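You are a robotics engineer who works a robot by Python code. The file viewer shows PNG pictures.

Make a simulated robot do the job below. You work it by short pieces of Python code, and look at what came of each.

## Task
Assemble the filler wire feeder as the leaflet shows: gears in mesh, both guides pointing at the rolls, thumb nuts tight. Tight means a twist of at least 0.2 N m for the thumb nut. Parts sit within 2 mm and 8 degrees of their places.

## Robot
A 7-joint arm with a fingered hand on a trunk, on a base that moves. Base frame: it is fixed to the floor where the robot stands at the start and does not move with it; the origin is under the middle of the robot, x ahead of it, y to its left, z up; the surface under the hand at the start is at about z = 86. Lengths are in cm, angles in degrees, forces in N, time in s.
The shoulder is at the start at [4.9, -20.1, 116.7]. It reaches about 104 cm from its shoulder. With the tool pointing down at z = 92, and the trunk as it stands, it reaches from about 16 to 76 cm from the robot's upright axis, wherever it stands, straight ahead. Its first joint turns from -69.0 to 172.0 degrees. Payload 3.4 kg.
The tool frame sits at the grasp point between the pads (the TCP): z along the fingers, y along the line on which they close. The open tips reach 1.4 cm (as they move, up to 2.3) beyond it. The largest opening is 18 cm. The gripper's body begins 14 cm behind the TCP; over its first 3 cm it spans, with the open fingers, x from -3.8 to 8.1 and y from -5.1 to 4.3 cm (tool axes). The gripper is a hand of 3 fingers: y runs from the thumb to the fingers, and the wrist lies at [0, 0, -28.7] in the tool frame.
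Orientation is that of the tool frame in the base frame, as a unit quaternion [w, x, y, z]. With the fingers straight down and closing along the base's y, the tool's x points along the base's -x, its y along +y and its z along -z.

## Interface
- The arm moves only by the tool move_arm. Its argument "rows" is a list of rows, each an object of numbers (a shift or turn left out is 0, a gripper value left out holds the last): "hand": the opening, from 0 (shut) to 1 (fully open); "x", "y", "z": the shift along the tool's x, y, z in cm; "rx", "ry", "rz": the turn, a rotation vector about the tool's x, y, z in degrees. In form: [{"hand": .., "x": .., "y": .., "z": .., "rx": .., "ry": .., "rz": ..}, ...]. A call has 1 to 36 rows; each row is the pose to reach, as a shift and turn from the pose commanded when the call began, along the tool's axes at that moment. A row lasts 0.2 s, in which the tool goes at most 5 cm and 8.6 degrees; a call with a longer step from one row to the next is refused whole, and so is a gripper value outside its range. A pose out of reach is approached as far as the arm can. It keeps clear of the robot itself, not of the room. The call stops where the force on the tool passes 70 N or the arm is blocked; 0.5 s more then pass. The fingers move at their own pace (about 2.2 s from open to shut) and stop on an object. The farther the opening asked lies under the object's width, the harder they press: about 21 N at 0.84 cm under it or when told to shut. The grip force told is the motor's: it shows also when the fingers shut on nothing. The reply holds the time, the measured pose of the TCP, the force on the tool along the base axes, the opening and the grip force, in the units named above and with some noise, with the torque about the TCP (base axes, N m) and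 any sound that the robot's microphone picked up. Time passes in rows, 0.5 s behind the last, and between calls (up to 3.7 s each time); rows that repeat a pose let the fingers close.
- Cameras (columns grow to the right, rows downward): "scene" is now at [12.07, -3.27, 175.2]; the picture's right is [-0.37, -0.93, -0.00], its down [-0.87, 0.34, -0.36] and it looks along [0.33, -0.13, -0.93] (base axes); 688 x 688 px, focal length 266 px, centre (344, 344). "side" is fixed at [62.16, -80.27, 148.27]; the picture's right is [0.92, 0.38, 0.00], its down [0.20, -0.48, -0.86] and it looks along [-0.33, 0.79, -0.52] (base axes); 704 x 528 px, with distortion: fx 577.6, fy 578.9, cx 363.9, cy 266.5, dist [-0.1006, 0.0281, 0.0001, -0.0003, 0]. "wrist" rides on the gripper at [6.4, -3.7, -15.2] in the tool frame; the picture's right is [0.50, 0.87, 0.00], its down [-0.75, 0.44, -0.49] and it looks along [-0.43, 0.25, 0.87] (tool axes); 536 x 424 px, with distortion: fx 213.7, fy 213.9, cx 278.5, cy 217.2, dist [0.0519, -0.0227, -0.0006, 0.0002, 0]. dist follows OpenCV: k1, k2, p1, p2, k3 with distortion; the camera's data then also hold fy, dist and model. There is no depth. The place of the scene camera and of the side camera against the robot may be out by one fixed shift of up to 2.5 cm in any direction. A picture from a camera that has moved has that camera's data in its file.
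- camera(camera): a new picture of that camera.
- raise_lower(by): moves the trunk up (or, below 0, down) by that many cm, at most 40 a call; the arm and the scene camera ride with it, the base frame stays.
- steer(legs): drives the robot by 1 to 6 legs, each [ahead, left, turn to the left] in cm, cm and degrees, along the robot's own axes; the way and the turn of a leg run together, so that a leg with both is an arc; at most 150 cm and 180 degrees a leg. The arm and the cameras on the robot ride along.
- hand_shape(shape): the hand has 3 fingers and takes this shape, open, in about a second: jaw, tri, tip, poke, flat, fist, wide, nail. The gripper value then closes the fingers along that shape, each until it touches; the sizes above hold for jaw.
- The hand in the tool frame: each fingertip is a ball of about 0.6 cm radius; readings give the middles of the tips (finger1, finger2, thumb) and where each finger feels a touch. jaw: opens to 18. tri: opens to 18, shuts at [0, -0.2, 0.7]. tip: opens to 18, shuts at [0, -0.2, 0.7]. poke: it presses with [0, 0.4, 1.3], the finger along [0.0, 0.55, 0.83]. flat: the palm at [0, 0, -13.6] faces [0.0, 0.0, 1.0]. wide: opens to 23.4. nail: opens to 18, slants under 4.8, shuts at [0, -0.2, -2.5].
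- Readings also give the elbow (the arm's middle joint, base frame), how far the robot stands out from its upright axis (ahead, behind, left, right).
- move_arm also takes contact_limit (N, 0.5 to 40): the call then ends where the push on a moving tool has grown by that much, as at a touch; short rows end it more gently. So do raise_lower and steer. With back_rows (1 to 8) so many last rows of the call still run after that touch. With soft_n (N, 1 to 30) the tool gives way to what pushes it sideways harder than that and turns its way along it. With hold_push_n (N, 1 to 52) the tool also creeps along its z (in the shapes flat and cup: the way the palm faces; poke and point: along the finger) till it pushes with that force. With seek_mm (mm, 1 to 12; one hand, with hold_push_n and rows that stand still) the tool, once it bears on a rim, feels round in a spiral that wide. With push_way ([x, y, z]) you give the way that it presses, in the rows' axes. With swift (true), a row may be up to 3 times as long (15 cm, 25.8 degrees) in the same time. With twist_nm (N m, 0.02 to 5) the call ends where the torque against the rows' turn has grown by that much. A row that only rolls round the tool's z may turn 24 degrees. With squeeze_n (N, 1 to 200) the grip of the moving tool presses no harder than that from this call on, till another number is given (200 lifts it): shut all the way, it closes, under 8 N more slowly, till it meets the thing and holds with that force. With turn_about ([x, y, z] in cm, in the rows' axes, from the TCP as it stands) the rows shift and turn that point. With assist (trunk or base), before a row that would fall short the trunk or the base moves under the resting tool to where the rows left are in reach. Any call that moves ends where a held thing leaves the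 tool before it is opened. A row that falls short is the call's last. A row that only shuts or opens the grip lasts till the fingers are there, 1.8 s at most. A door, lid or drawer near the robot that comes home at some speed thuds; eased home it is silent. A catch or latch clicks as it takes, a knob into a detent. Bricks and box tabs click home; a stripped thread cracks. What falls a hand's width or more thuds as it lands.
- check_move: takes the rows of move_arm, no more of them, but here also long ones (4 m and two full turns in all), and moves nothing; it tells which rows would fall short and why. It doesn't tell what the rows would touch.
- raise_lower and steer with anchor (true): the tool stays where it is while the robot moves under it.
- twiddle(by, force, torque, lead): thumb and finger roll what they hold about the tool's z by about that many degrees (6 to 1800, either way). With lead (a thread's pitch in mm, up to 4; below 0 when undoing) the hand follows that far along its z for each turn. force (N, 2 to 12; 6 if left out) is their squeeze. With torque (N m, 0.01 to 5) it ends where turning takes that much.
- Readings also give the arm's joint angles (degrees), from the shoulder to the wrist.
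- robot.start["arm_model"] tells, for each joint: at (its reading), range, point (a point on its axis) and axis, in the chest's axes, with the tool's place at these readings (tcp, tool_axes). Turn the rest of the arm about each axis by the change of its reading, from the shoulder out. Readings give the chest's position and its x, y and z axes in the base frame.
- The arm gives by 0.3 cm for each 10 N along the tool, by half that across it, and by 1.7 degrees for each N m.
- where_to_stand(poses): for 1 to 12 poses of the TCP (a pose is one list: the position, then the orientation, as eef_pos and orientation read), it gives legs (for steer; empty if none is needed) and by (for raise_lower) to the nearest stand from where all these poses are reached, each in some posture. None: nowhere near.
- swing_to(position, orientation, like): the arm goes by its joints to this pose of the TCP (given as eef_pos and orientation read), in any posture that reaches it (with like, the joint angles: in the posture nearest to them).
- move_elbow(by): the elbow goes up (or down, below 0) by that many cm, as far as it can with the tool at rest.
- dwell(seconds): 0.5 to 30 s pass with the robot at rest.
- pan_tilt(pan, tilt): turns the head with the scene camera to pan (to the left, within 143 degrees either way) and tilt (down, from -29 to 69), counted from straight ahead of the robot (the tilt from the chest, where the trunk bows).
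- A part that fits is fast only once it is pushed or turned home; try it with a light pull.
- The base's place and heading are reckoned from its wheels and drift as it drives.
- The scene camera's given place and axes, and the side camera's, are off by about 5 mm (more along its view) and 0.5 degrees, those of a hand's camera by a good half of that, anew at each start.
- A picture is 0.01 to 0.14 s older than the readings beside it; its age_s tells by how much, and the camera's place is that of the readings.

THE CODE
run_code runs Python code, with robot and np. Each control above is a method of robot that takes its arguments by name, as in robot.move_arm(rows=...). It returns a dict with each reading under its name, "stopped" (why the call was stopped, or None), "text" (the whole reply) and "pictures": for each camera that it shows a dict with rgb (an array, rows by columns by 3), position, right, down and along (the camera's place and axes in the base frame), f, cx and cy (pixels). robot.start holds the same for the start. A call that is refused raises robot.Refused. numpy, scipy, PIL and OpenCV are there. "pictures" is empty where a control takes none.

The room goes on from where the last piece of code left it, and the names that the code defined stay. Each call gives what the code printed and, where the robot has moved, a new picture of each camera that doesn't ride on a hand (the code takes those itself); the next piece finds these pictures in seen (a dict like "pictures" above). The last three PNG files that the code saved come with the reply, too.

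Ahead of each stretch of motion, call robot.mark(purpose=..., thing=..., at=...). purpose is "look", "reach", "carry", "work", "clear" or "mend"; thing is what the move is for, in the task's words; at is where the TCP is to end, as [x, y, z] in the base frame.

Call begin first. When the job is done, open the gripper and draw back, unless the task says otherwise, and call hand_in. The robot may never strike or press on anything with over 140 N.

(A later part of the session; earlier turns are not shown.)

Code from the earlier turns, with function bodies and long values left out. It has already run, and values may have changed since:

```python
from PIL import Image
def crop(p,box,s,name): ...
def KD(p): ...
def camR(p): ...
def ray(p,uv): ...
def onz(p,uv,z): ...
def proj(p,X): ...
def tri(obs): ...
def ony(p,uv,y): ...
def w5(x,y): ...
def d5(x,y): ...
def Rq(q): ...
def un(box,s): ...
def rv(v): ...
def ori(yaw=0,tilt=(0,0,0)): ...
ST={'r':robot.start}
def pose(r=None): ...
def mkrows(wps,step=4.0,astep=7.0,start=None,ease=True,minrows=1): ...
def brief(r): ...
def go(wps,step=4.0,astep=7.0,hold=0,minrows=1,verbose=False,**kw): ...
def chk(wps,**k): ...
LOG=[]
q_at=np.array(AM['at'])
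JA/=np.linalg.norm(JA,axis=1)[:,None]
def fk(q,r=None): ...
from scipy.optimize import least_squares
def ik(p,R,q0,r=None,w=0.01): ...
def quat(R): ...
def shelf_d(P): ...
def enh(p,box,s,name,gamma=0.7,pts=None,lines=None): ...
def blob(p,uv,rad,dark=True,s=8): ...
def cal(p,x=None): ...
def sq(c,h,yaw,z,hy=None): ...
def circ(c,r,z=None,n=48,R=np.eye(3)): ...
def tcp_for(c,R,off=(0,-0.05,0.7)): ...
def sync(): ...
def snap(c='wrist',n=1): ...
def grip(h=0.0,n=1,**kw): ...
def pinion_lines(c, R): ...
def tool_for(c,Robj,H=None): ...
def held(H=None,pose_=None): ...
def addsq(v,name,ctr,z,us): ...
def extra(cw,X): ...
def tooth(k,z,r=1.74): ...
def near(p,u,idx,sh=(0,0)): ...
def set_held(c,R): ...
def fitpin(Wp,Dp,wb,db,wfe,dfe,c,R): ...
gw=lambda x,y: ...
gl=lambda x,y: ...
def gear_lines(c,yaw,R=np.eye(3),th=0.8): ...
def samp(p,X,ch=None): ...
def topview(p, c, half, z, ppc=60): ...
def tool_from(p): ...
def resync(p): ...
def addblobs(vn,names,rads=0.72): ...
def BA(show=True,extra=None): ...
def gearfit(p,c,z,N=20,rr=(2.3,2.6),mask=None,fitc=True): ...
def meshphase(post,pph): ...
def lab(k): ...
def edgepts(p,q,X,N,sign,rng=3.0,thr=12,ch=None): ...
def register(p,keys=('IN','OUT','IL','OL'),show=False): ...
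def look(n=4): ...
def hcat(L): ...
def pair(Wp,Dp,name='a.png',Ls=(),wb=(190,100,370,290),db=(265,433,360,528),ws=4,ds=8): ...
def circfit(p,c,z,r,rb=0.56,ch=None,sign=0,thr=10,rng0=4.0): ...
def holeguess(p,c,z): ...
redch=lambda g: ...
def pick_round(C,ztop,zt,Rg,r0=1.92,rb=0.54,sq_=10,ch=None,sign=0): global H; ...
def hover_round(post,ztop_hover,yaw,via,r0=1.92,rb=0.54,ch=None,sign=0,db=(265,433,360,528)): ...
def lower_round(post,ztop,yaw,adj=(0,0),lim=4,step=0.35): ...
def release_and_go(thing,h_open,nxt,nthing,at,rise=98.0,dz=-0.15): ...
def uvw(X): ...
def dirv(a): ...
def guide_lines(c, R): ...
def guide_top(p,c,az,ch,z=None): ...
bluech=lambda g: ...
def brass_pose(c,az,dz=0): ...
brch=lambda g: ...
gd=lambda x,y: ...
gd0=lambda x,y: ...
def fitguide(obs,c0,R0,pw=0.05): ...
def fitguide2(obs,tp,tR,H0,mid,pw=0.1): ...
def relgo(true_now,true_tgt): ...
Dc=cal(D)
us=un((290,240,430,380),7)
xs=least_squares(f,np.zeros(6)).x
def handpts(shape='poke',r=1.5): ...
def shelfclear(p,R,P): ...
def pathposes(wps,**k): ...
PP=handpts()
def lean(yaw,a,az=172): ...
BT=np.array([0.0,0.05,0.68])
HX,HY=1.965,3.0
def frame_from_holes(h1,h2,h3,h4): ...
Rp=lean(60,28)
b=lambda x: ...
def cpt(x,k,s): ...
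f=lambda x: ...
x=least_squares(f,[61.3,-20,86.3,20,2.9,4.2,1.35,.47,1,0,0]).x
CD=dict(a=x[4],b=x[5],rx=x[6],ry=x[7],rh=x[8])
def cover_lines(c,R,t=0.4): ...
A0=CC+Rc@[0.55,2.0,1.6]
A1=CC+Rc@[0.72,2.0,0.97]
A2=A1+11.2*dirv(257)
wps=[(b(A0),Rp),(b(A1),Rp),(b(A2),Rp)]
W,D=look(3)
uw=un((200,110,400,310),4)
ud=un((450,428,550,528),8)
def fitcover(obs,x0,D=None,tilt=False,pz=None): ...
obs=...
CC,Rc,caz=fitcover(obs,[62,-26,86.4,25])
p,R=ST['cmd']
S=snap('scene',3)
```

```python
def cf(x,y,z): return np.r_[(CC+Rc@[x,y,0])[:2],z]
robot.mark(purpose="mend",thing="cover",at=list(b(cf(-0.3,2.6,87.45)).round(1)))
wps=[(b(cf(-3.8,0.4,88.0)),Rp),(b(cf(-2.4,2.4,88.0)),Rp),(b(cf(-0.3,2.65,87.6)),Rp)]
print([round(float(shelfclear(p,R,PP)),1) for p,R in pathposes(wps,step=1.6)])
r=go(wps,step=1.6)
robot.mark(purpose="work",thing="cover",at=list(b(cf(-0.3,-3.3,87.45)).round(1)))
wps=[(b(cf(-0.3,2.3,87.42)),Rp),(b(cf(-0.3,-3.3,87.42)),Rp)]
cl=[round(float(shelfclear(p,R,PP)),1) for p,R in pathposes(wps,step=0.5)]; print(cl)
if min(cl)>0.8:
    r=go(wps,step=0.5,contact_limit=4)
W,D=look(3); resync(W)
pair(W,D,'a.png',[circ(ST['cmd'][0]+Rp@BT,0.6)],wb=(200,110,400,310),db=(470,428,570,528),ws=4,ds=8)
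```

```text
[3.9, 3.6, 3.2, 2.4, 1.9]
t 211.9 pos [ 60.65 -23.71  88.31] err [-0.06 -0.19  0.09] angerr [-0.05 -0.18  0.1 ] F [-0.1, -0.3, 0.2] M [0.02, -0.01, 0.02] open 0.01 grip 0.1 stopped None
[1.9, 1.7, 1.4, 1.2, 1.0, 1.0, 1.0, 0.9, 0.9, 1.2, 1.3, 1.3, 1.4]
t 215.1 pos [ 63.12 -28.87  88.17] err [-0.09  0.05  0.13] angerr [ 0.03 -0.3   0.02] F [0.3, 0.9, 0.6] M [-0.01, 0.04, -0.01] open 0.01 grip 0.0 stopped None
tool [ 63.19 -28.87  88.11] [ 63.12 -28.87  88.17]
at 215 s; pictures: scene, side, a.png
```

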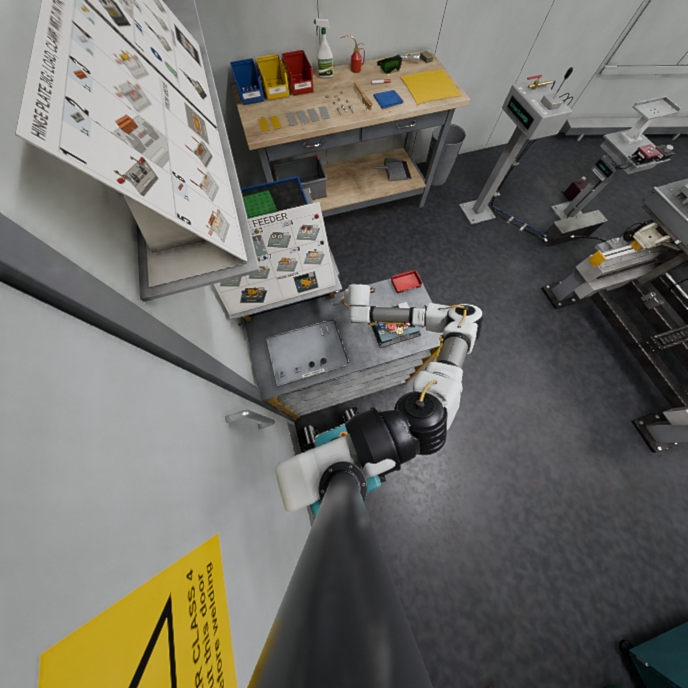

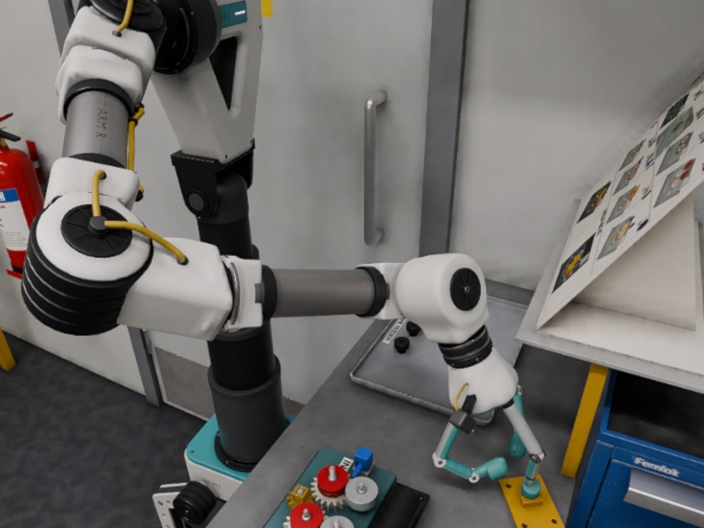

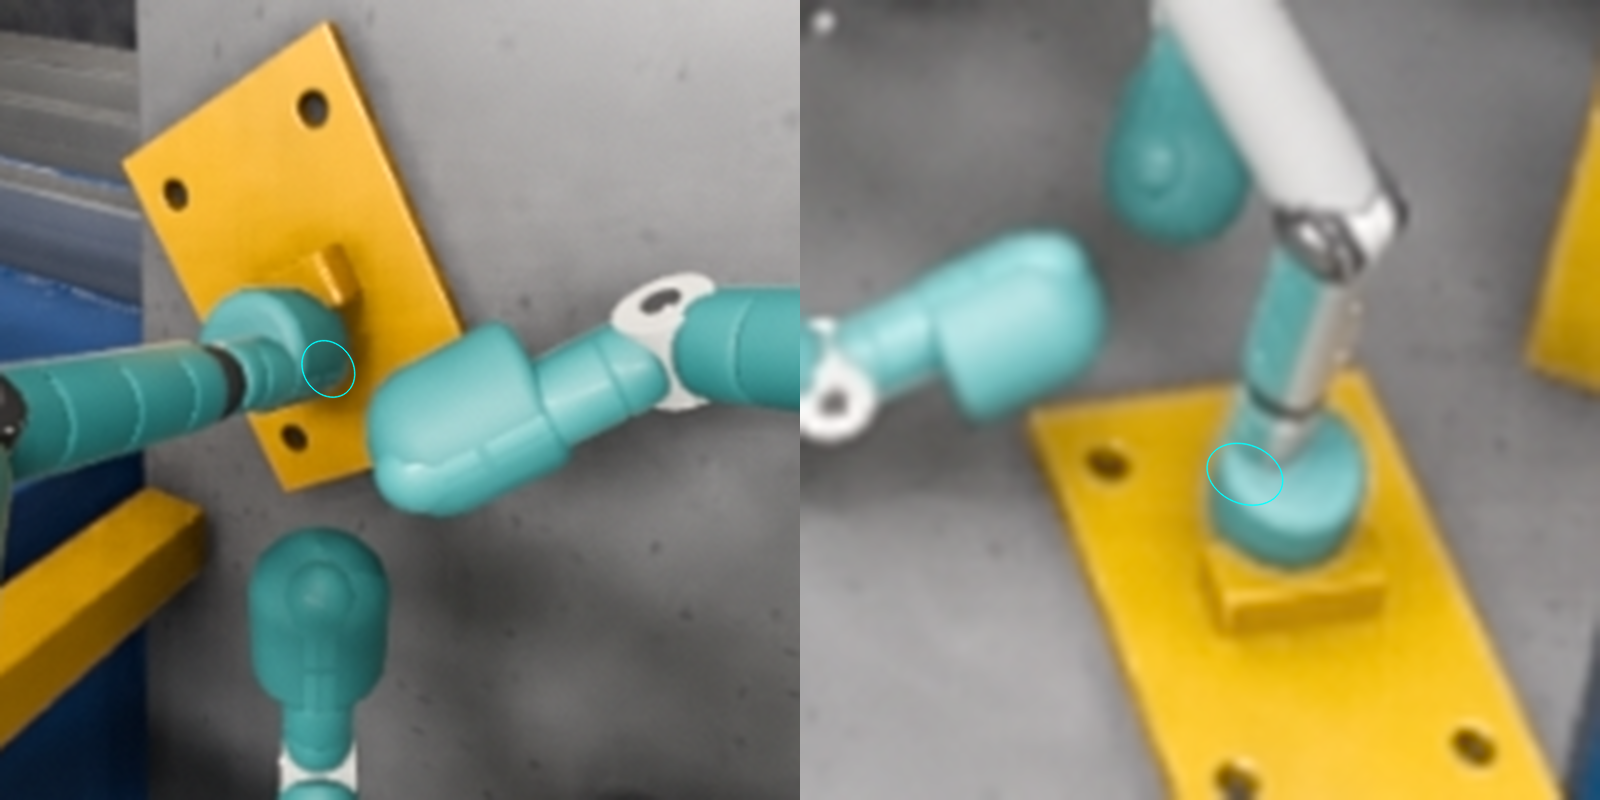

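```python
uw=un((200,110,400,310),4); ud=un((470,428,570,528),8)
obs=[(W,'h',(1,1),uw(294,437)),(W,'h',(1,-1),uw(175,194)),(W,'h',(-1,-1),uw(313,107)),(W,'c',(-1,-1),uw(326,20)),(W,'c',(1,-1),uw(122,161)),(W,'c',(1,1),uw(287,493)),(W,'rt',(-1,-1),uw(319,255)),
(D,'h',(-1,1),ud(308,464)),(D,'h',(1,-1),ud(673,746)),(D,'h',(-1,-1),ud(437,778)),(D,'c',(1,1),ud(562,370)),(D,'c',(-1,1),ud(229,412))]
CC,Rc,caz=fitcover(obs,[64.4,-30,86.4,30])
p,R=ST['cmd']; print('ball in cover frame',Rc.T@(p+R@BT-CC))
PT=handpts('tip',2.8)
for psi,off in((caz+60,+1),(caz,-1)):
    Rg=ori(psi); t=CC+Rc@[0,0.35*off,1.5]
    X=t+PT[:,:3]@Rg.T
    post=np.hypot(np.maximum(67.9-X[:,0],0),np.maximum(-23.6-X[:,1],0))-PT[:,3]
    print(psi,[round(float(shelfclear(t+[0,0,dz],Rg,PT)),2) for dz in(0,1,2,3,5)],'post',post.min().round(2),'max x',(X[:,0]+PT[:,3]).max().round(1))
ub=un((540,330,704,528),5)
print('cabinet corner',tri([(cal(LOG[-5] if LOG[-5]['cam']=='wrist' else [q for q in LOG if q['cam']=='wrist'][-2]),(163/2,523/2)),(cal(D),ub(308,512))]))
```

```text
cover [ 64.61 -30.1   86.44  30.25  -0.86   0.3   -0.     0.  ] res [-0.   0.3 -0.  -0.   0.2 -0.   0.1  0.   0.   0.2 -0.3 -0.3  0.2 -0.4 -0.1 -0.2  0.5 -0.1 -0.1  0.3 -0.1 -0.1  0.  -0. ]
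ball in cover frame [-0.41  1.63  1.08]
90.25378421699972 [1.09, 0.86, 0.87, 0.86, 0.87] post 2.06 max x 72.0
30.253784216999723 [1.59, 1.44, 1.45, 1.44, 1.28] post 0.07 max x 70.0
cabinet corner (array([ 70.56, -24.95,  96.77]), [0.22438707613677625, 0.2243870761367703])
at 215 s; pictures: none, as the robot has not moved
```

```python
S=snap('scene',2); Sc=cal(S,xs)
q_=np.array(ST['r']['joint angles'])
def jaxes(q,r=None):
    r=r or ST['r']; C=np.array(r['chest axes']).T; R=np.eye(3); A=[]
    for i in range(7):
        A.append(C@R@JA[i]); R=R@rv(JA[i]*(q[i]-q_at[i]))
    return np.array(A)
pp,RR,pts=fk(q_); A=jaxes(q_); wr=pp+RR@[0,0,-28.7]
print('pts',pts.round(1),'wrist',wr,'A5,A6,A7',A[4:].round(2))
Ls=[np.array([wr-12*A[5],wr+12*A[5]]),np.array([pts[3],wr]),np.array([pp,wr+(wr-pp)*.25])]
B=np.c_[np.cross(A[5],A[6]),A[6],A[5]]
Ls+=[circ(wr+A[5]*s,4.5,R=B) for s in(-10,-5,0,5,10)]
Image.fromarray(hcat([enh(S,(325,260,425,360),8,None,gamma=1,lines=[proj(Sc,l) for l in Ls]),enh(D,(340,220,540,420),4,None,gamma=1,lines=[proj(cal(D),l) for l in Ls])])).save('a.png')
Rg=ori(caz+60); t=CC+Rc@[0,0.35,1.5]
qg,e=ik(t,Rg,q_); print(qg,e); pp2,RR2,pts2=fk(qg); print(pts2.round(1),jaxes(qg)[4:].round(2))
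Wl=Dc
print('leaflet edge',tri([(Sc,us(215,0)),(Dc,(704,185))]))
```

```text
pts [[  2.2 -12.6 137. ]
 [  2.2 -20.1 137. ]
 [  7.8 -29.6 133.4]
 [ 23.  -49.8 123.5]
 [ 31.2 -43.  118.5]
 [ 49.6 -26.7 113.6]
 [ 52.2 -27.1 108.8]] wrist [ 49.61 -26.7  113.63] A5,A6,A7 [[ 0.54  0.78 -0.33]
 [ 0.81 -0.37  0.46]
 [ 0.47 -0.07 -0.88]]
[  65.82   40.72  -81.67   77.41   73.61  -78.52 -143.26] 0.04200629562556871
[[  2.2 -12.6 137. ]
 [  2.2 -20.1 137. ]
 [ 10.2 -27.7 133.4]
 [ 30.9 -42.8 124.6]
 [ 41.5 -38.7 121.4]
 [ 64.4 -29.8 116.7]
 [ 64.4 -29.8 111.2]] [[ 0.78  0.59 -0.2 ]
 [ 0.6  -0.8   0.  ]
 [ 0.   -0.   -1.  ]]
leaflet edge (array([ 71.51, -20.43, 125.47]), [2.9617766790522695, 2.961776679052248])
at 215 s; pictures: a.png
```

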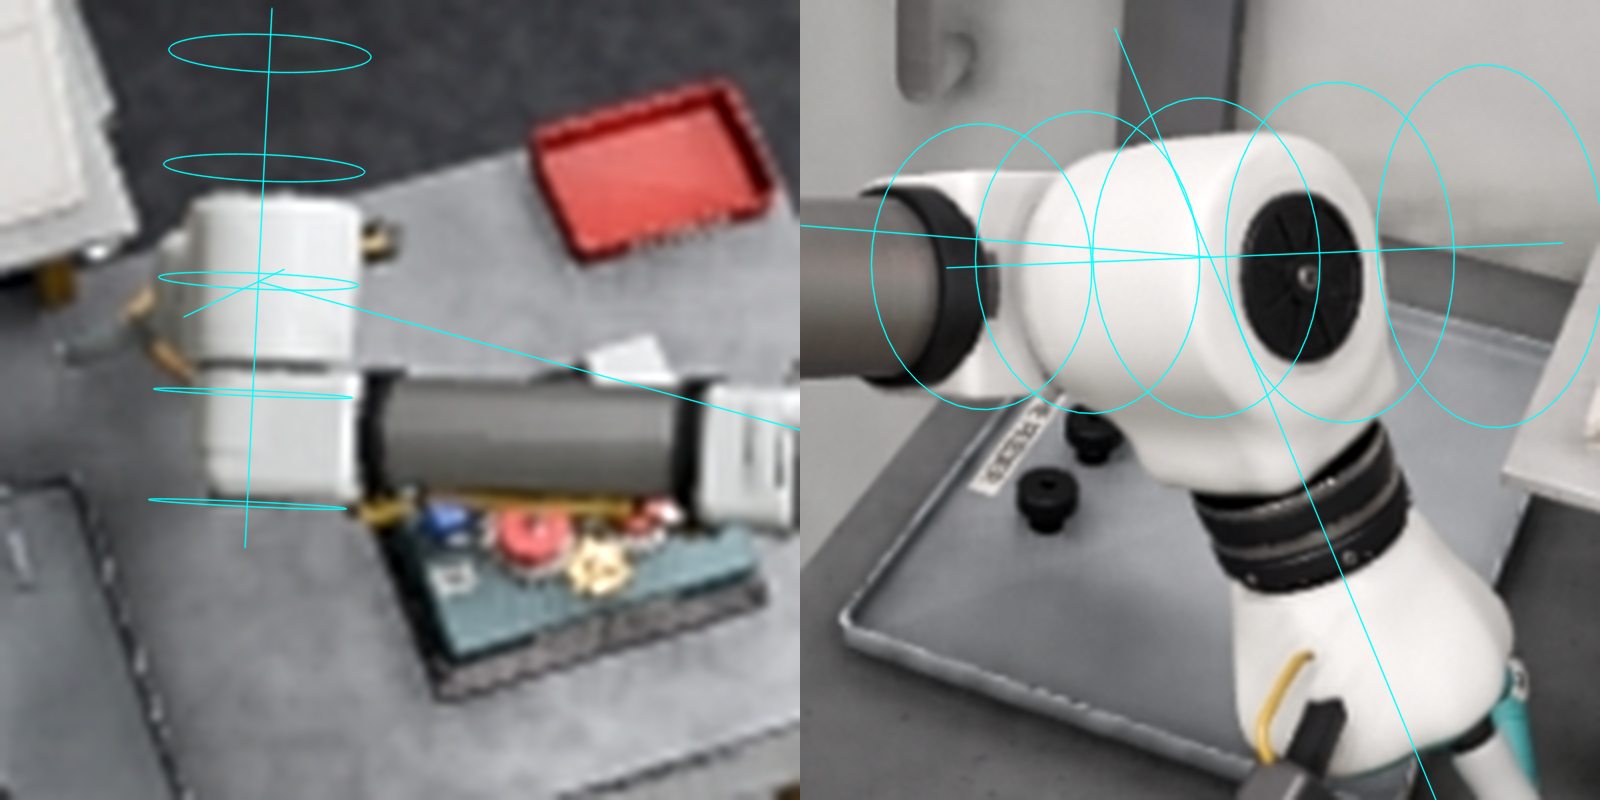

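```python
p,R=ST['cmd']
tg=CC+Rc@[0,0.3,0]; tg[2]=87.9
robot.mark(purpose="reach",thing="cover",at=list(tg.round(1)))
wps=[(p+[-0.7,-0.1,1.7],Rp),(np.array([62.2,-31.6,92.0]),lean(68,16,190)),(np.array([62.3,-33.2,93.3]),ori(80))]
cl=[round(float(shelfclear(p_,R_,PP)),1) for p_,R_ in pathposes(wps,step=1.6,astep=6)]; print(cl, shelfclear(wps[-1][0],wps[-1][1],np.r_[handpts('tip',5.7),handpts('tip',7)]))
chk(wps,step=1.6,astep=6)
if min(cl)>1.0:
    r=go(wps,step=1.6,astep=6)
    r=robot.hand_shape(shape="tip"); ST['r']=r; ST['hand']=1.0; print(r['text'])
    W,D=look(4); resync(W)
    pair(W,D,'a.png',cover_lines(CC,Rc),wb=(180,100,400,320),db=(480,440,568,528),ws=4,ds=10)
```

```text
[1.0, 1.3, 1.7, 2.6, 2.6, 2.5, 2.5, 2.4, 2.4] 2.038811104700656
9 every row is in reach
fingertips at the last pose, as now bent (base frame): [[61.3, -34.6, 97.8], [61.8, -31.9, 97.9], [62.4, -33.4, 92.4]]
at 215 s; pictures: scene, side
```

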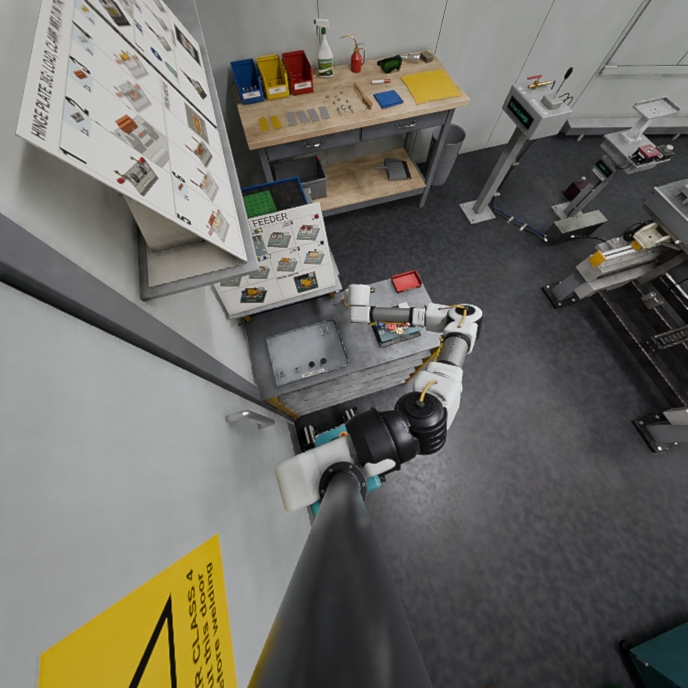

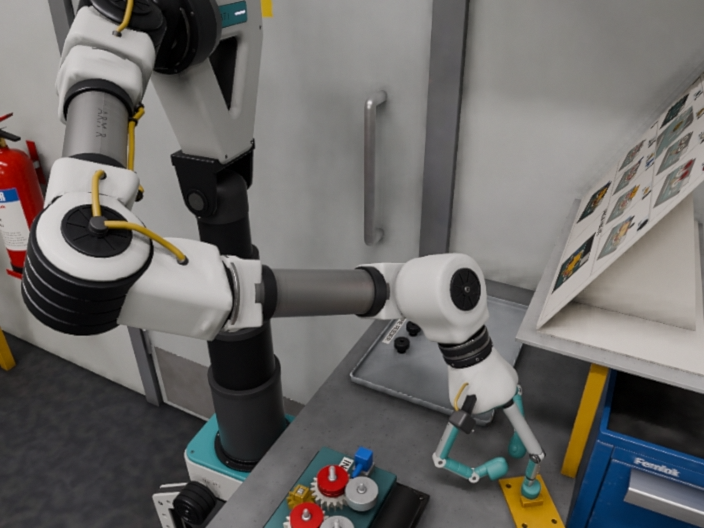

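```python
wps[0]=(p+[-0.9,-0.15,1.7],Rp)
r=go(wps,step=1.6,astep=6)
r=robot.hand_shape(shape="tip"); ST['r']=r; ST['hand']=1.0; print(r['text'])
W,D=look(4); resync(W)
pair(W,D,'a.png',cover_lines(CC,Rc),wb=(180,100,400,320),db=(480,440,568,528),ws=4,ds=10)
```

```text
t 217.4 pos [ 62.39 -33.34  93.18] err [ 0.09 -0.14 -0.12] angerr [ 0.03  0.32 -0.23] F [-0.7, -0.4, 0.3] M [0.01, 0.03, -0.01] open 0.01 grip 0.0 stopped None
time_s: 218.3
eef_pos: [62.4, -33.32, 93.2]
orientation: [-0.002, -0.641, 0.767, 0.001]
contact_force: [-0.6, 0.4, -0.3]
moment: [0.0, -0.01, -0.02]
opening: 17.95
finger_force: 0.0
shape: tip
fingertips: [[8.24, 4.81, 0.69], [-8.29, 4.84, 0.72], [-0.08, -9.48, 0.79]]
joint angles: [74.5, 48.7, -88.7, 86.7, 80.0, -79.3, -130.9]
elbow: [28.8, -46.97, 129.79]
trunk travel left (down, up): [-47.6, 6.7]
robot x, y, heading: [0.24, -0.25, 0.2]
stands out: [72.6, 25.6, 23.8, 54.8]
chest position: [0.54, -0.79, 136.93]
chest axes: [[1.0, 0.0001, -0.0055], [0.0, 1.0, 0.0048], [0.0055, -0.0048, 1.0]]
head pan, tilt: [-21.5, 68.8]
tool [ 62.36 -33.3   93.15] [ 62.4  -33.32  93.2 ]
at 218 s; pictures: scene, side, a.png
```

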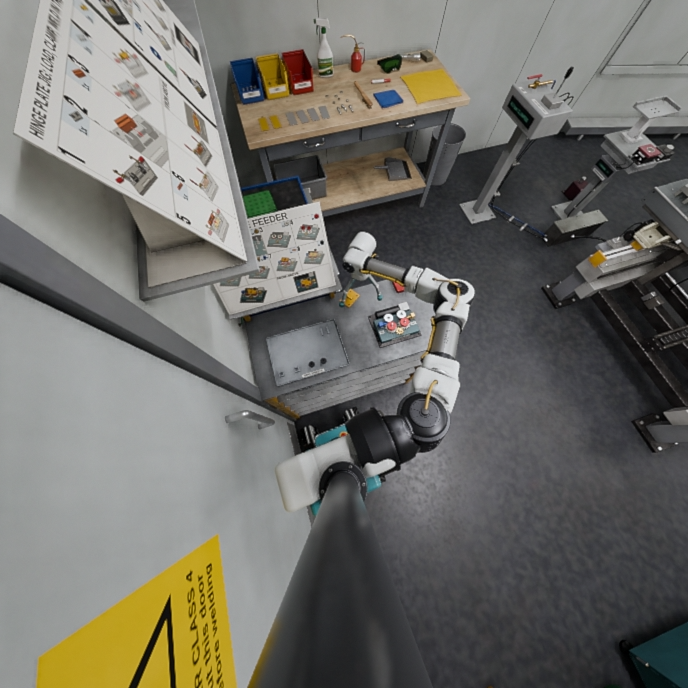

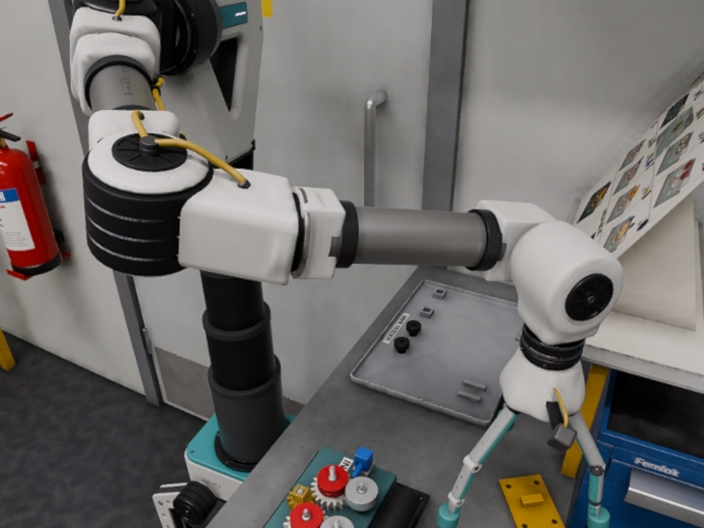

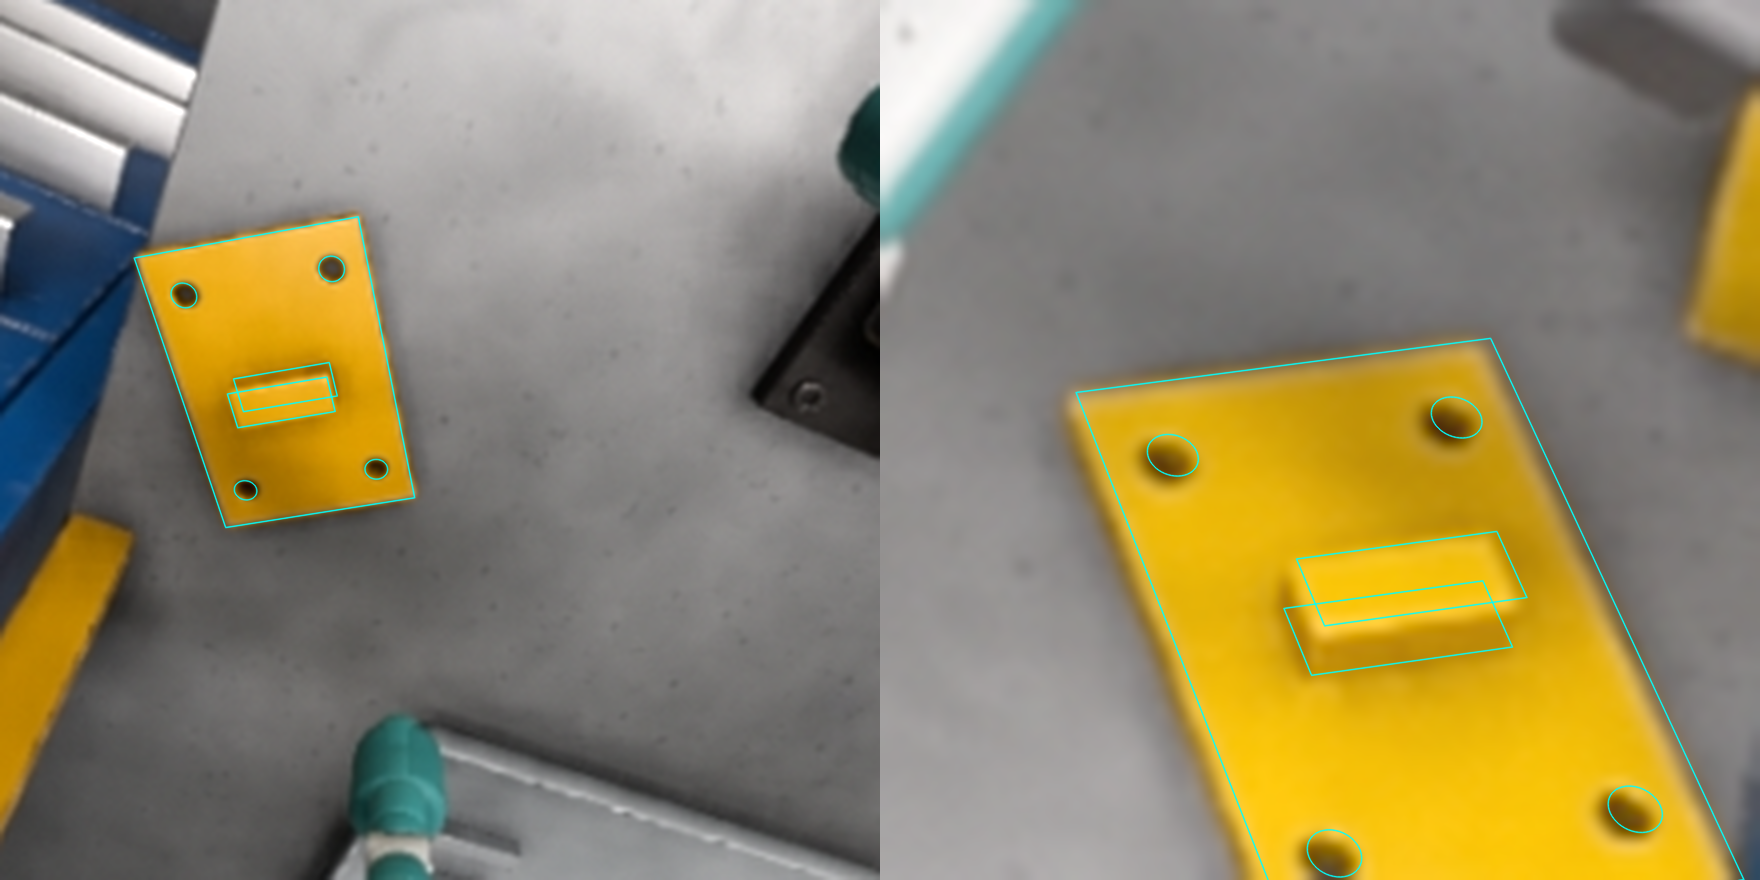

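```python
Rg=ori(caz+60); tg=CC+Rc@[0,0.3,0]; tg[2]=87.9
p,R=ST['cmd']
wps=[(np.array([63.6,-31.4,91.8]),ori(87),0.5),(np.r_[tg[:2]+[0,-0.1],89.6],Rg,0.22)]
chk(wps,step=0.7,astep=4)
r=go(wps,step=0.7,astep=4,hold=1,verbose=True)
W,D=look(4); resync(W)
def coverfit_auto(p_,c,R,tilt=False,pz=None,w=None,ret=False):
    """fit the cover's top outline and holes in one wrist picture"""
    q_=cal(p_); loc=[];Nn=[];sg=[]
    for t in np.linspace(-.9,.9,13):
        for s in(1,-1):
            loc+=[[s*CD['a'],t*CD['b'],0],[t*CD['a'],s*CD['b'],0]];Nn+=[[s,0,0],[0,s,0]]; sg+=[0,0]
    for sx in(1,-1):
        for sy in(1,-1):
            for a in range(0,360,30): loc.append(np.array([sx*HX,sy*HY,0])+0.33*dirv(a)); Nn.append(-dirv(a)); sg.append(1)
    loc=np.array(loc,float);Nn=np.array(Nn,float);sg=np.array(sg)
    x=np.zeros(7); Pz=lambda x:(c+x[:3],R@rv(x[3:6]))
    def pts(x):
        cc,RR=Pz(x); l=loc+np.where(sg[:,None]==1,Nn*x[6],0); return cc+l@RR.T
    for rg in (4,2.5,1.5):
        X=pts(x); N=Nn@Pz(x)[1].T
        U,nn,ok=edgepts(p_,q_,X,N,1,rg,8,brch)
        Io=samp(p_,X+0.25*N)[0] if samp(p_,X+0.25*N).ndim==3 else samp(p_,X+0.25*N); Ii=samp(p_,X-0.25*N); Ii=Ii[0] if Ii.ndim==3 else Ii
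        ok&=((Ii[:,0]-Ii[:,2])>60)
        # only edges whose side face is turned away from the camera
        view=((q_['position']-X)*N).sum(1); wt=np.where(view>0,0.25,1.0)
        f=lambda x:np.r_[wt[ok]*((proj(q_,pts(x)[ok])-U[ok])*nn[ok]).sum(1),x[3:5]*(0.05 if tilt else 10),x[2]/(pz or 5),x[6]/0.05]
        s=least_squares(f,x,loss='cauchy',f_scale=0.4); x=s.x
    print('coverfit',x,'n',ok.sum(),'mad',np.median(abs(s.fun)).round(2)); return Pz(x)
c_,R_=coverfit_auto(W,CC,Rc)
pair(W,D,'a.png',cover_lines(c_,R_),wb=(200,100,360,260),db=(480,440,568,528),ws=5,ds=9)
print(c_,Rc.T@(ST['cmd'][0]-c_))
```

```text
9 every row is in reach
fingertips at the last pose, as now bent (base frame): [[59.7, -38.3, 88.9], [59.6, -21.7, 88.9], [74.0, -30.0, 88.9]]
t 220.7 pos [ 64.51 -29.94  89.65] err [ 0.05 -0.    0.05] angerr [-0.16 -0.32  0.15] F [-0.3, -0.7, -0.3] M [-0.02, 0.04, -0.02] open 3.96 grip 0.0 stopped None
time_s: 220.7
eef_pos: [64.51, -29.94, 89.65]
orientation: [-0.001, 0.71, -0.705, 0.003]
contact_force: [-0.3, -0.7, -0.3]
moment: [-0.02, 0.04, -0.02]
opening: 3.96
finger_force: 0.0
shape: tip
fingertips: [[2.31, 1.26, 0.67], [-2.1, 1.25, 0.74], [-0.02, -2.62, 0.75]]
joint angles: [72.3, 42.5, -89.7, 80.6, 78.1, -76.3, -140.7]
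elbow: [31.55, -43.64, 127.81]
joints allow a turn about the tool's z of: [320.0, -30.0]
trunk travel left (down, up): [-47.6, 6.7]
robot x, y, heading: [0.24, -0.25, 0.2]
stands out: [72.1, 25.6, 23.8, 51.6]
chest position: [0.56, -0.76, 136.93]
chest axes: [[1.0, 0.0, -0.0056], [0.0, 1.0, 0.0046], [0.0056, -0.0046, 1.0]]
head pan, tilt: [-21.5, 68.8]
tool [ 64.53 -30.08  89.68] [ 64.51 -29.94  89.65]
coverfit [ 0.03 -0.07 -0.07  0.   -0.    0.17  0.  ] n 87 mad 0.13
[ 64.64 -30.17  86.37] [-0.02  0.2   3.3 ]
at 221 s; pictures: scene, side, a.png
```

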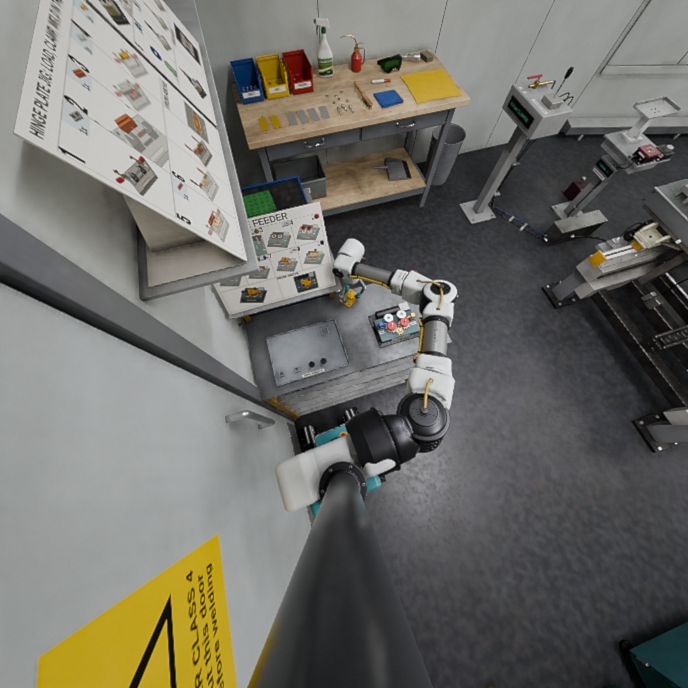

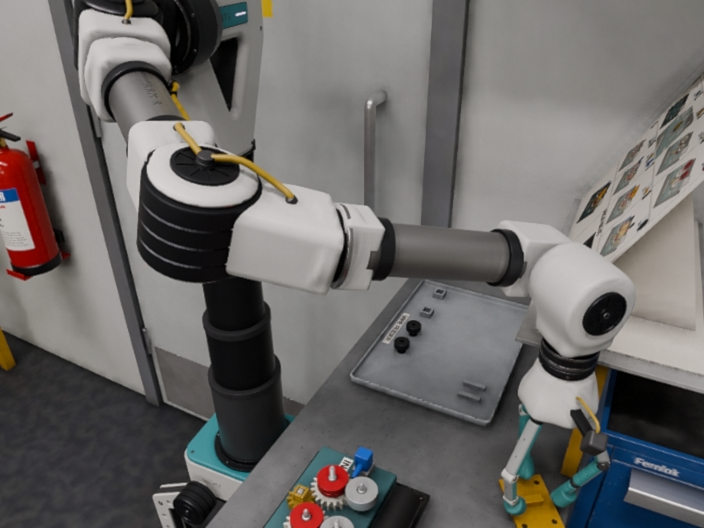

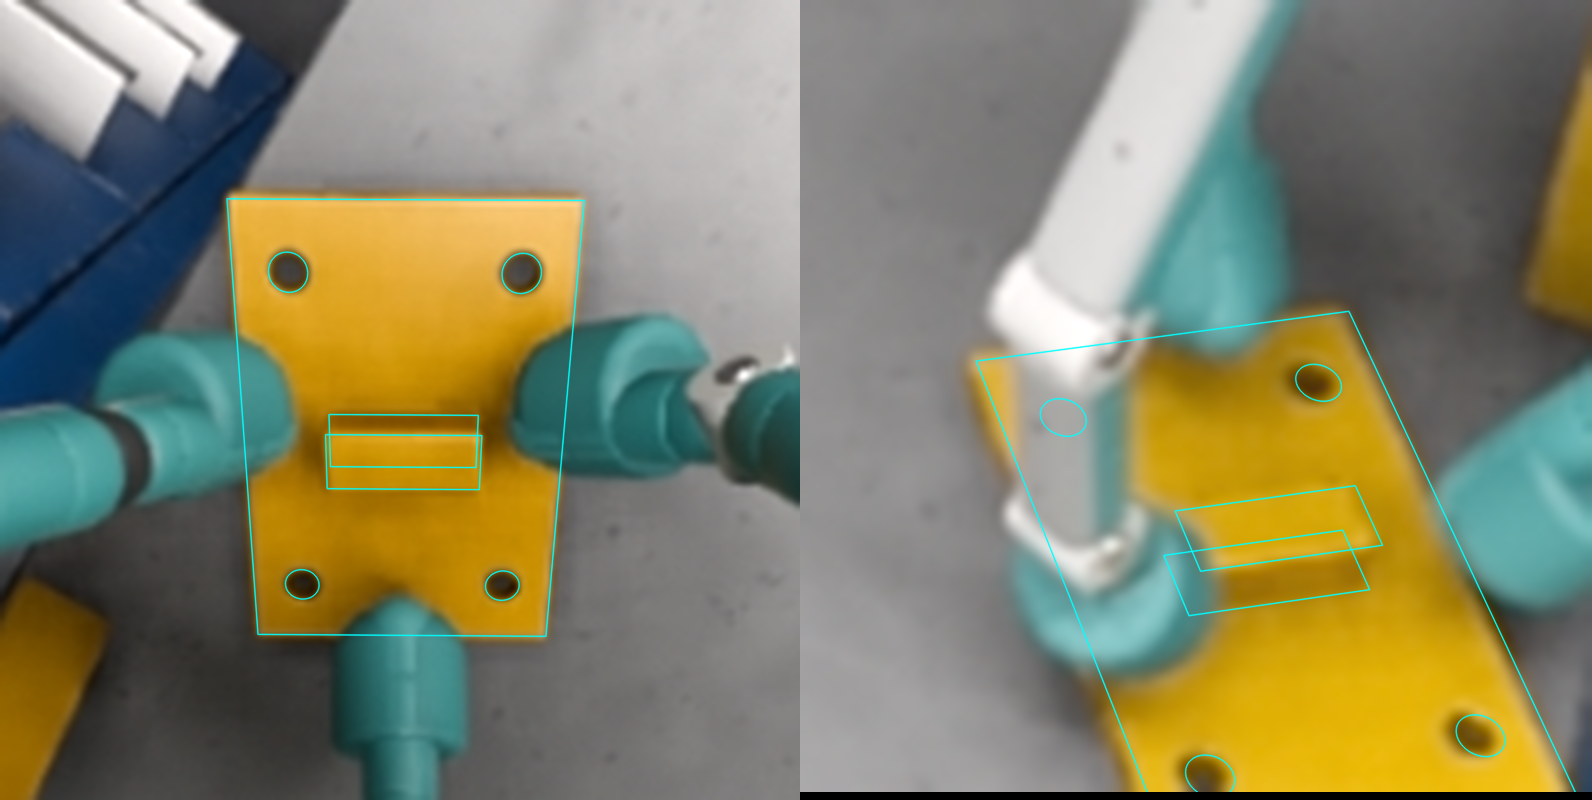

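```python
CC,Rc=c_,R_; caz=np.degrees(np.arctan2(Rc[1,0],Rc[0,0]))
Rg=ori(caz+60); tg=CC+Rc@[0,0.25,0]
r=go([(np.r_[tg[:2],88.5],Rg),(np.r_[tg[:2],87.65],Rg)],step=0.3,contact_limit=2,verbose=True)
W=snap('wrist',4); resync(W)
print('height over plate',ST['cmd'][0][2]-coverfit_auto(W,CC,Rc)[0][2])
```

```text
t 223.0 pos [ 64.27 -29.93  87.99] err [-0.24  0.02  0.34] angerr [ 0.16  0.16 -0.18] F [-0.1, 0.0, 0.8] M [-0.01, 0.02, 0.02] open 3.98 grip 0.1 stopped stopped in row 8: the force on the tool changed by as much as was asked; the commanded pose now lies on the row's line, as far along as the tool got
time_s: 223.0
eef_pos: [64.27, -29.93, 87.99]
orientation: [0.0, 0.709, -0.706, -0.002]
contact_force: [-0.1, 0.0, 0.8]
moment: [-0.01, 0.02, 0.02]
opening: 3.98
finger_force: 0.1
shape: tip
fingertips: [[2.31, 1.26, 0.67], [-2.32, 1.18, 0.72], [0.0, -2.76, 0.78]]
joint angles: [71.0, 41.4, -89.7, 78.5, 78.0, -75.3, -141.7]
elbow: [31.3, -43.16, 126.55]
joints allow a turn about the tool's z of: [320.0, -30.0]
trunk travel left (down, up): [-47.5, 6.7]
robot x, y, heading: [0.24, -0.25, 0.2]
stands out: [72.1, 25.5, 23.8, 51.0]
chest position: [0.55, -0.74, 136.92]
chest axes: [[1.0, 0.0, -0.0056], [0.0, 1.0, 0.0045], [0.0056, -0.0045, 1.0]]
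head pan, tilt: [-21.5, 68.8]
stopped in row 8: the force on the tool changed by as much as was asked; the commanded pose now lies on the row's line, as far along as the tool got
tool [ 64.5  -29.96  88.08] [ 64.27 -29.93  87.99]
coverfit [ 0.02  0.06 -0.    0.01  0.   -0.26  0.  ] n 86 mad 0.12
height over plate 1.6715765658576203
at 223 s; pictures: scene, side
```

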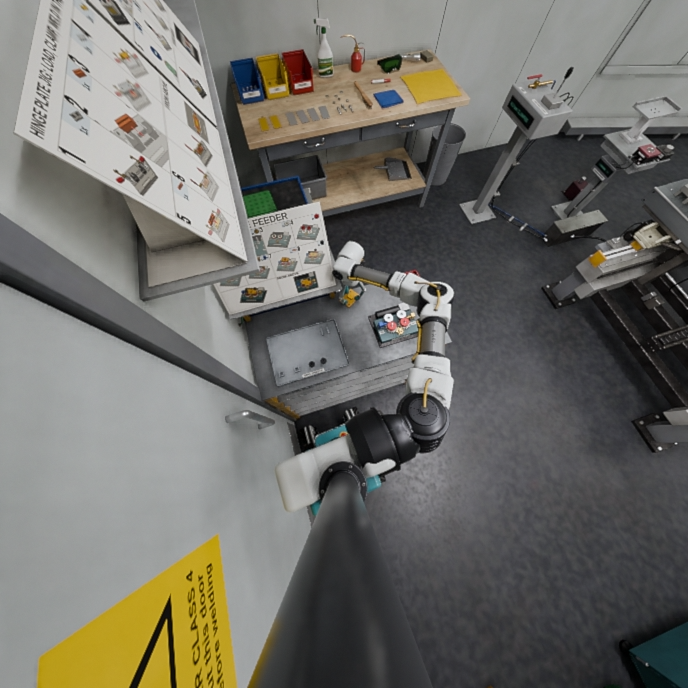

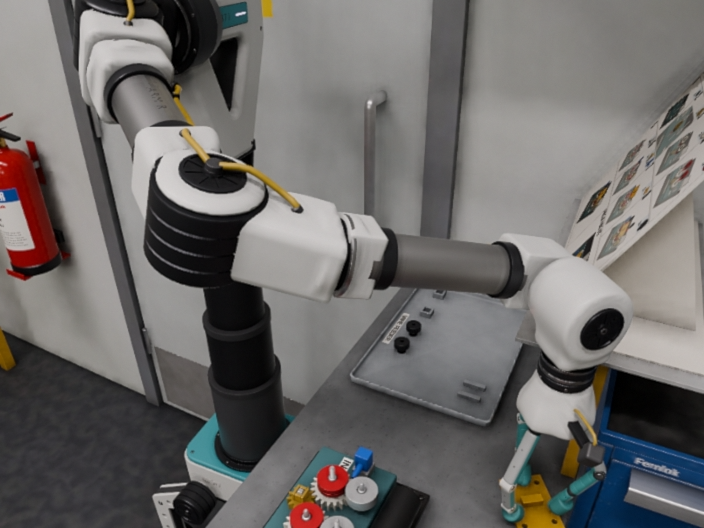

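```python
robot.mark(purpose="reach",thing="cover",at=[64.5,-29.95,87.9])
r=robot.move_arm(rows=[{'hand':0.22}]*3+[{'hand':0.0}]*2,hold_push_n=2.5,squeeze_n=7); ST['r']=r; ST['hand']=0.0; print(r['text'])
W,D=look(4); resync(W)
c_,R_=coverfit_auto(W,CC,Rc,tilt=True); print(R_.T@(ST['cmd'][0]-c_))
pair(W,D,'a.png',cover_lines(c_,R_),wb=(200,100,360,260),db=(480,440,568,528),ws=5,ds=9)
```

```text
time_s: 224.7
eef_pos: [64.55, -29.83, 87.96]
orientation: [0.0, 0.709, -0.706, -0.002]
contact_force: [-0.2, 0.0, 3.1]
mean force: [0.16, -0.53, 2.68]
moment: [-0.03, 0.0, 0.0]
opening: 2.54
finger_force: 0.0
shape: tip
fingertips: [[1.98, 1.08, 0.72], [-1.23, 0.75, 0.67], [-0.05, -1.9, 0.69]]
touch: [[1.93, 1.1, 1.27], [-1.17, 0.57, 1.5], [-0.06, -2.09, 1.3]]
joint angles: [71.0, 41.3, -89.7, 78.3, 78.0, -75.2, -141.7]
elbow: [31.19, -43.16, 126.74]
joints allow a turn about the tool's z of: [320.0, -30.0]
trunk travel left (down, up): [-47.5, 6.7]
robot x, y, heading: [0.24, -0.25, 0.2]
stands out: [71.7, 25.5, 23.8, 50.9]
chest position: [0.51, -0.73, 136.93]
chest axes: [[1.0, 0.0001, -0.0053], [0.0, 1.0, 0.0044], [0.0053, -0.0044, 1.0]]
head pan, tilt: [-21.5, 68.8]
tool [ 64.52 -29.97  87.99] [ 64.55 -29.83  87.96]
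coverfit [-0.29  0.02 -0.09  1.15 -0.27 -0.76  0.01] n 80 mad 0.11
[0.29 0.16 1.69]
at 225 s; pictures: scene, side, a.png
```

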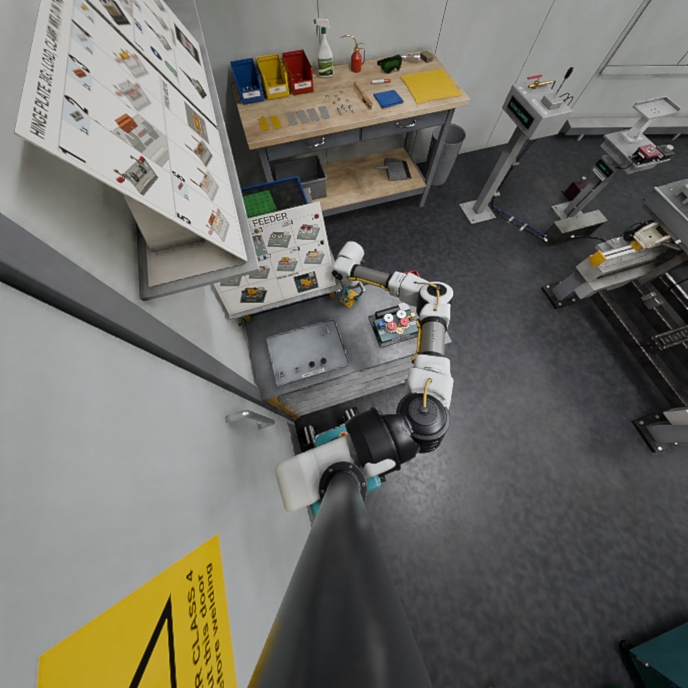

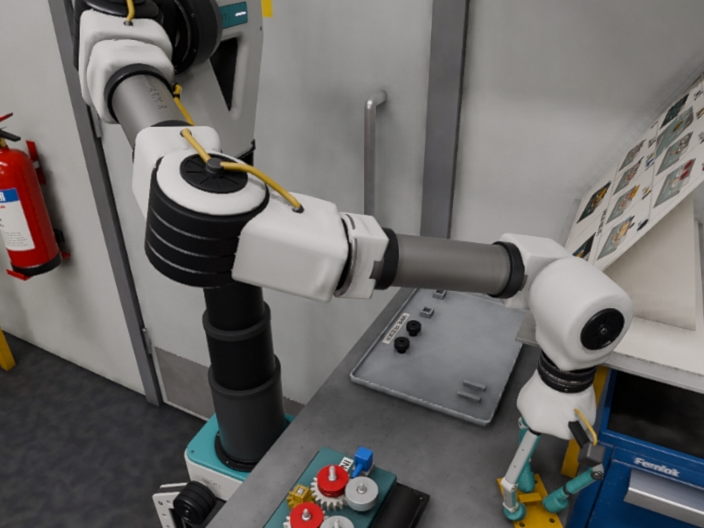

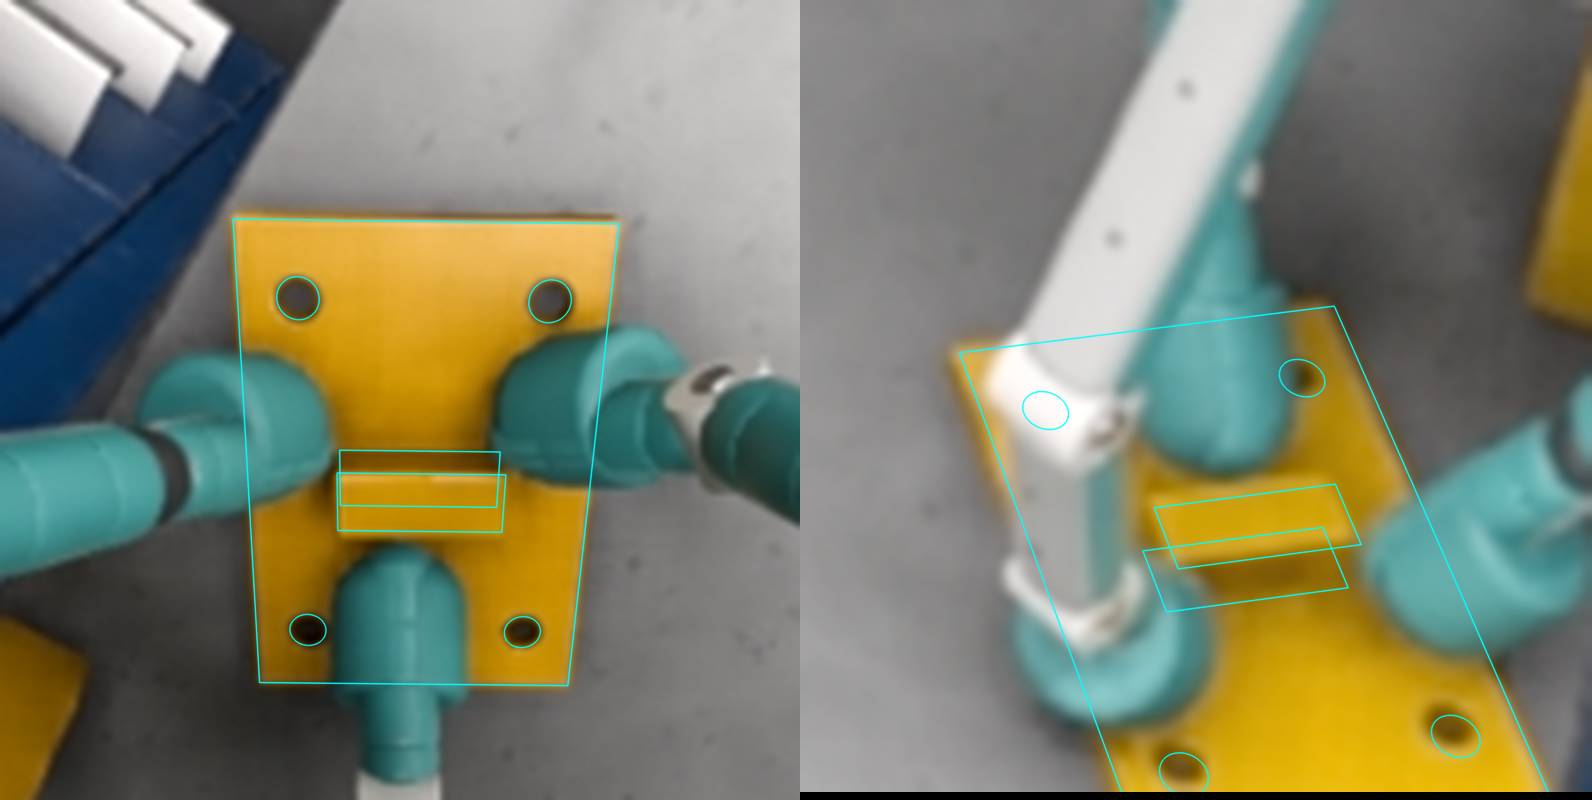

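```python
r=robot.move_arm(rows=[{'hand':0.0}]*3,squeeze_n=7); ST['r']=r; print(r['text'])
W,D=look(4); resync(W)
c_,R_=coverfit_auto(W,c_,R_,tilt=True); print(R_.T@(ST['cmd'][0]-c_))
pair(W,D,'a.png',cover_lines(c_,R_),wb=(200,100,360,260),db=(480,440,568,528),ws=5,ds=9)
```

```text
time_s: 226.0
eef_pos: [64.43, -29.93, 87.82]
orientation: [0.0, 0.709, -0.706, -0.002]
contact_force: [0.9, -0.2, 1.0]
mean force: [-0.32, 0.39, 1.8]
moment: [-0.04, 0.02, 0.02]
opening: 1.95
finger_force: 7.2
shape: tip
fingertips: [[1.49, 0.86, 0.56], [-0.55, 0.33, 0.58], [-0.04, -1.41, 0.59]]
touch: [[1.18, 0.85, 0.82], [-0.11, 0.26, 0.6], [-0.03, -0.94, 0.55]]
joint angles: [70.9, 41.3, -89.7, 78.3, 78.0, -75.2, -141.8]
elbow: [31.53, -43.19, 126.89]
joints allow a turn about the tool's z of: [320.0, -30.0]
trunk travel left (down, up): [-47.5, 6.7]
robot x, y, heading: [0.24, -0.25, 0.2]
stands out: [71.6, 25.5, 23.8, 50.9]
chest position: [0.55, -0.74, 136.93]
chest axes: [[1.0, 0.0, -0.0056], [0.0, 1.0, 0.0044], [0.0056, -0.0044, 1.0]]
head pan, tilt: [-21.5, 68.8]
tool [ 64.43 -29.92  87.86] [ 64.43 -29.93  87.82]
coverfit [ 0.04 -0.43  0.94  6.84 -7.76 -0.97 -0.  ] n 11 mad 0.15
[0.43 0.64 0.48]
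at 226 s; pictures: scene, side, a.png
```

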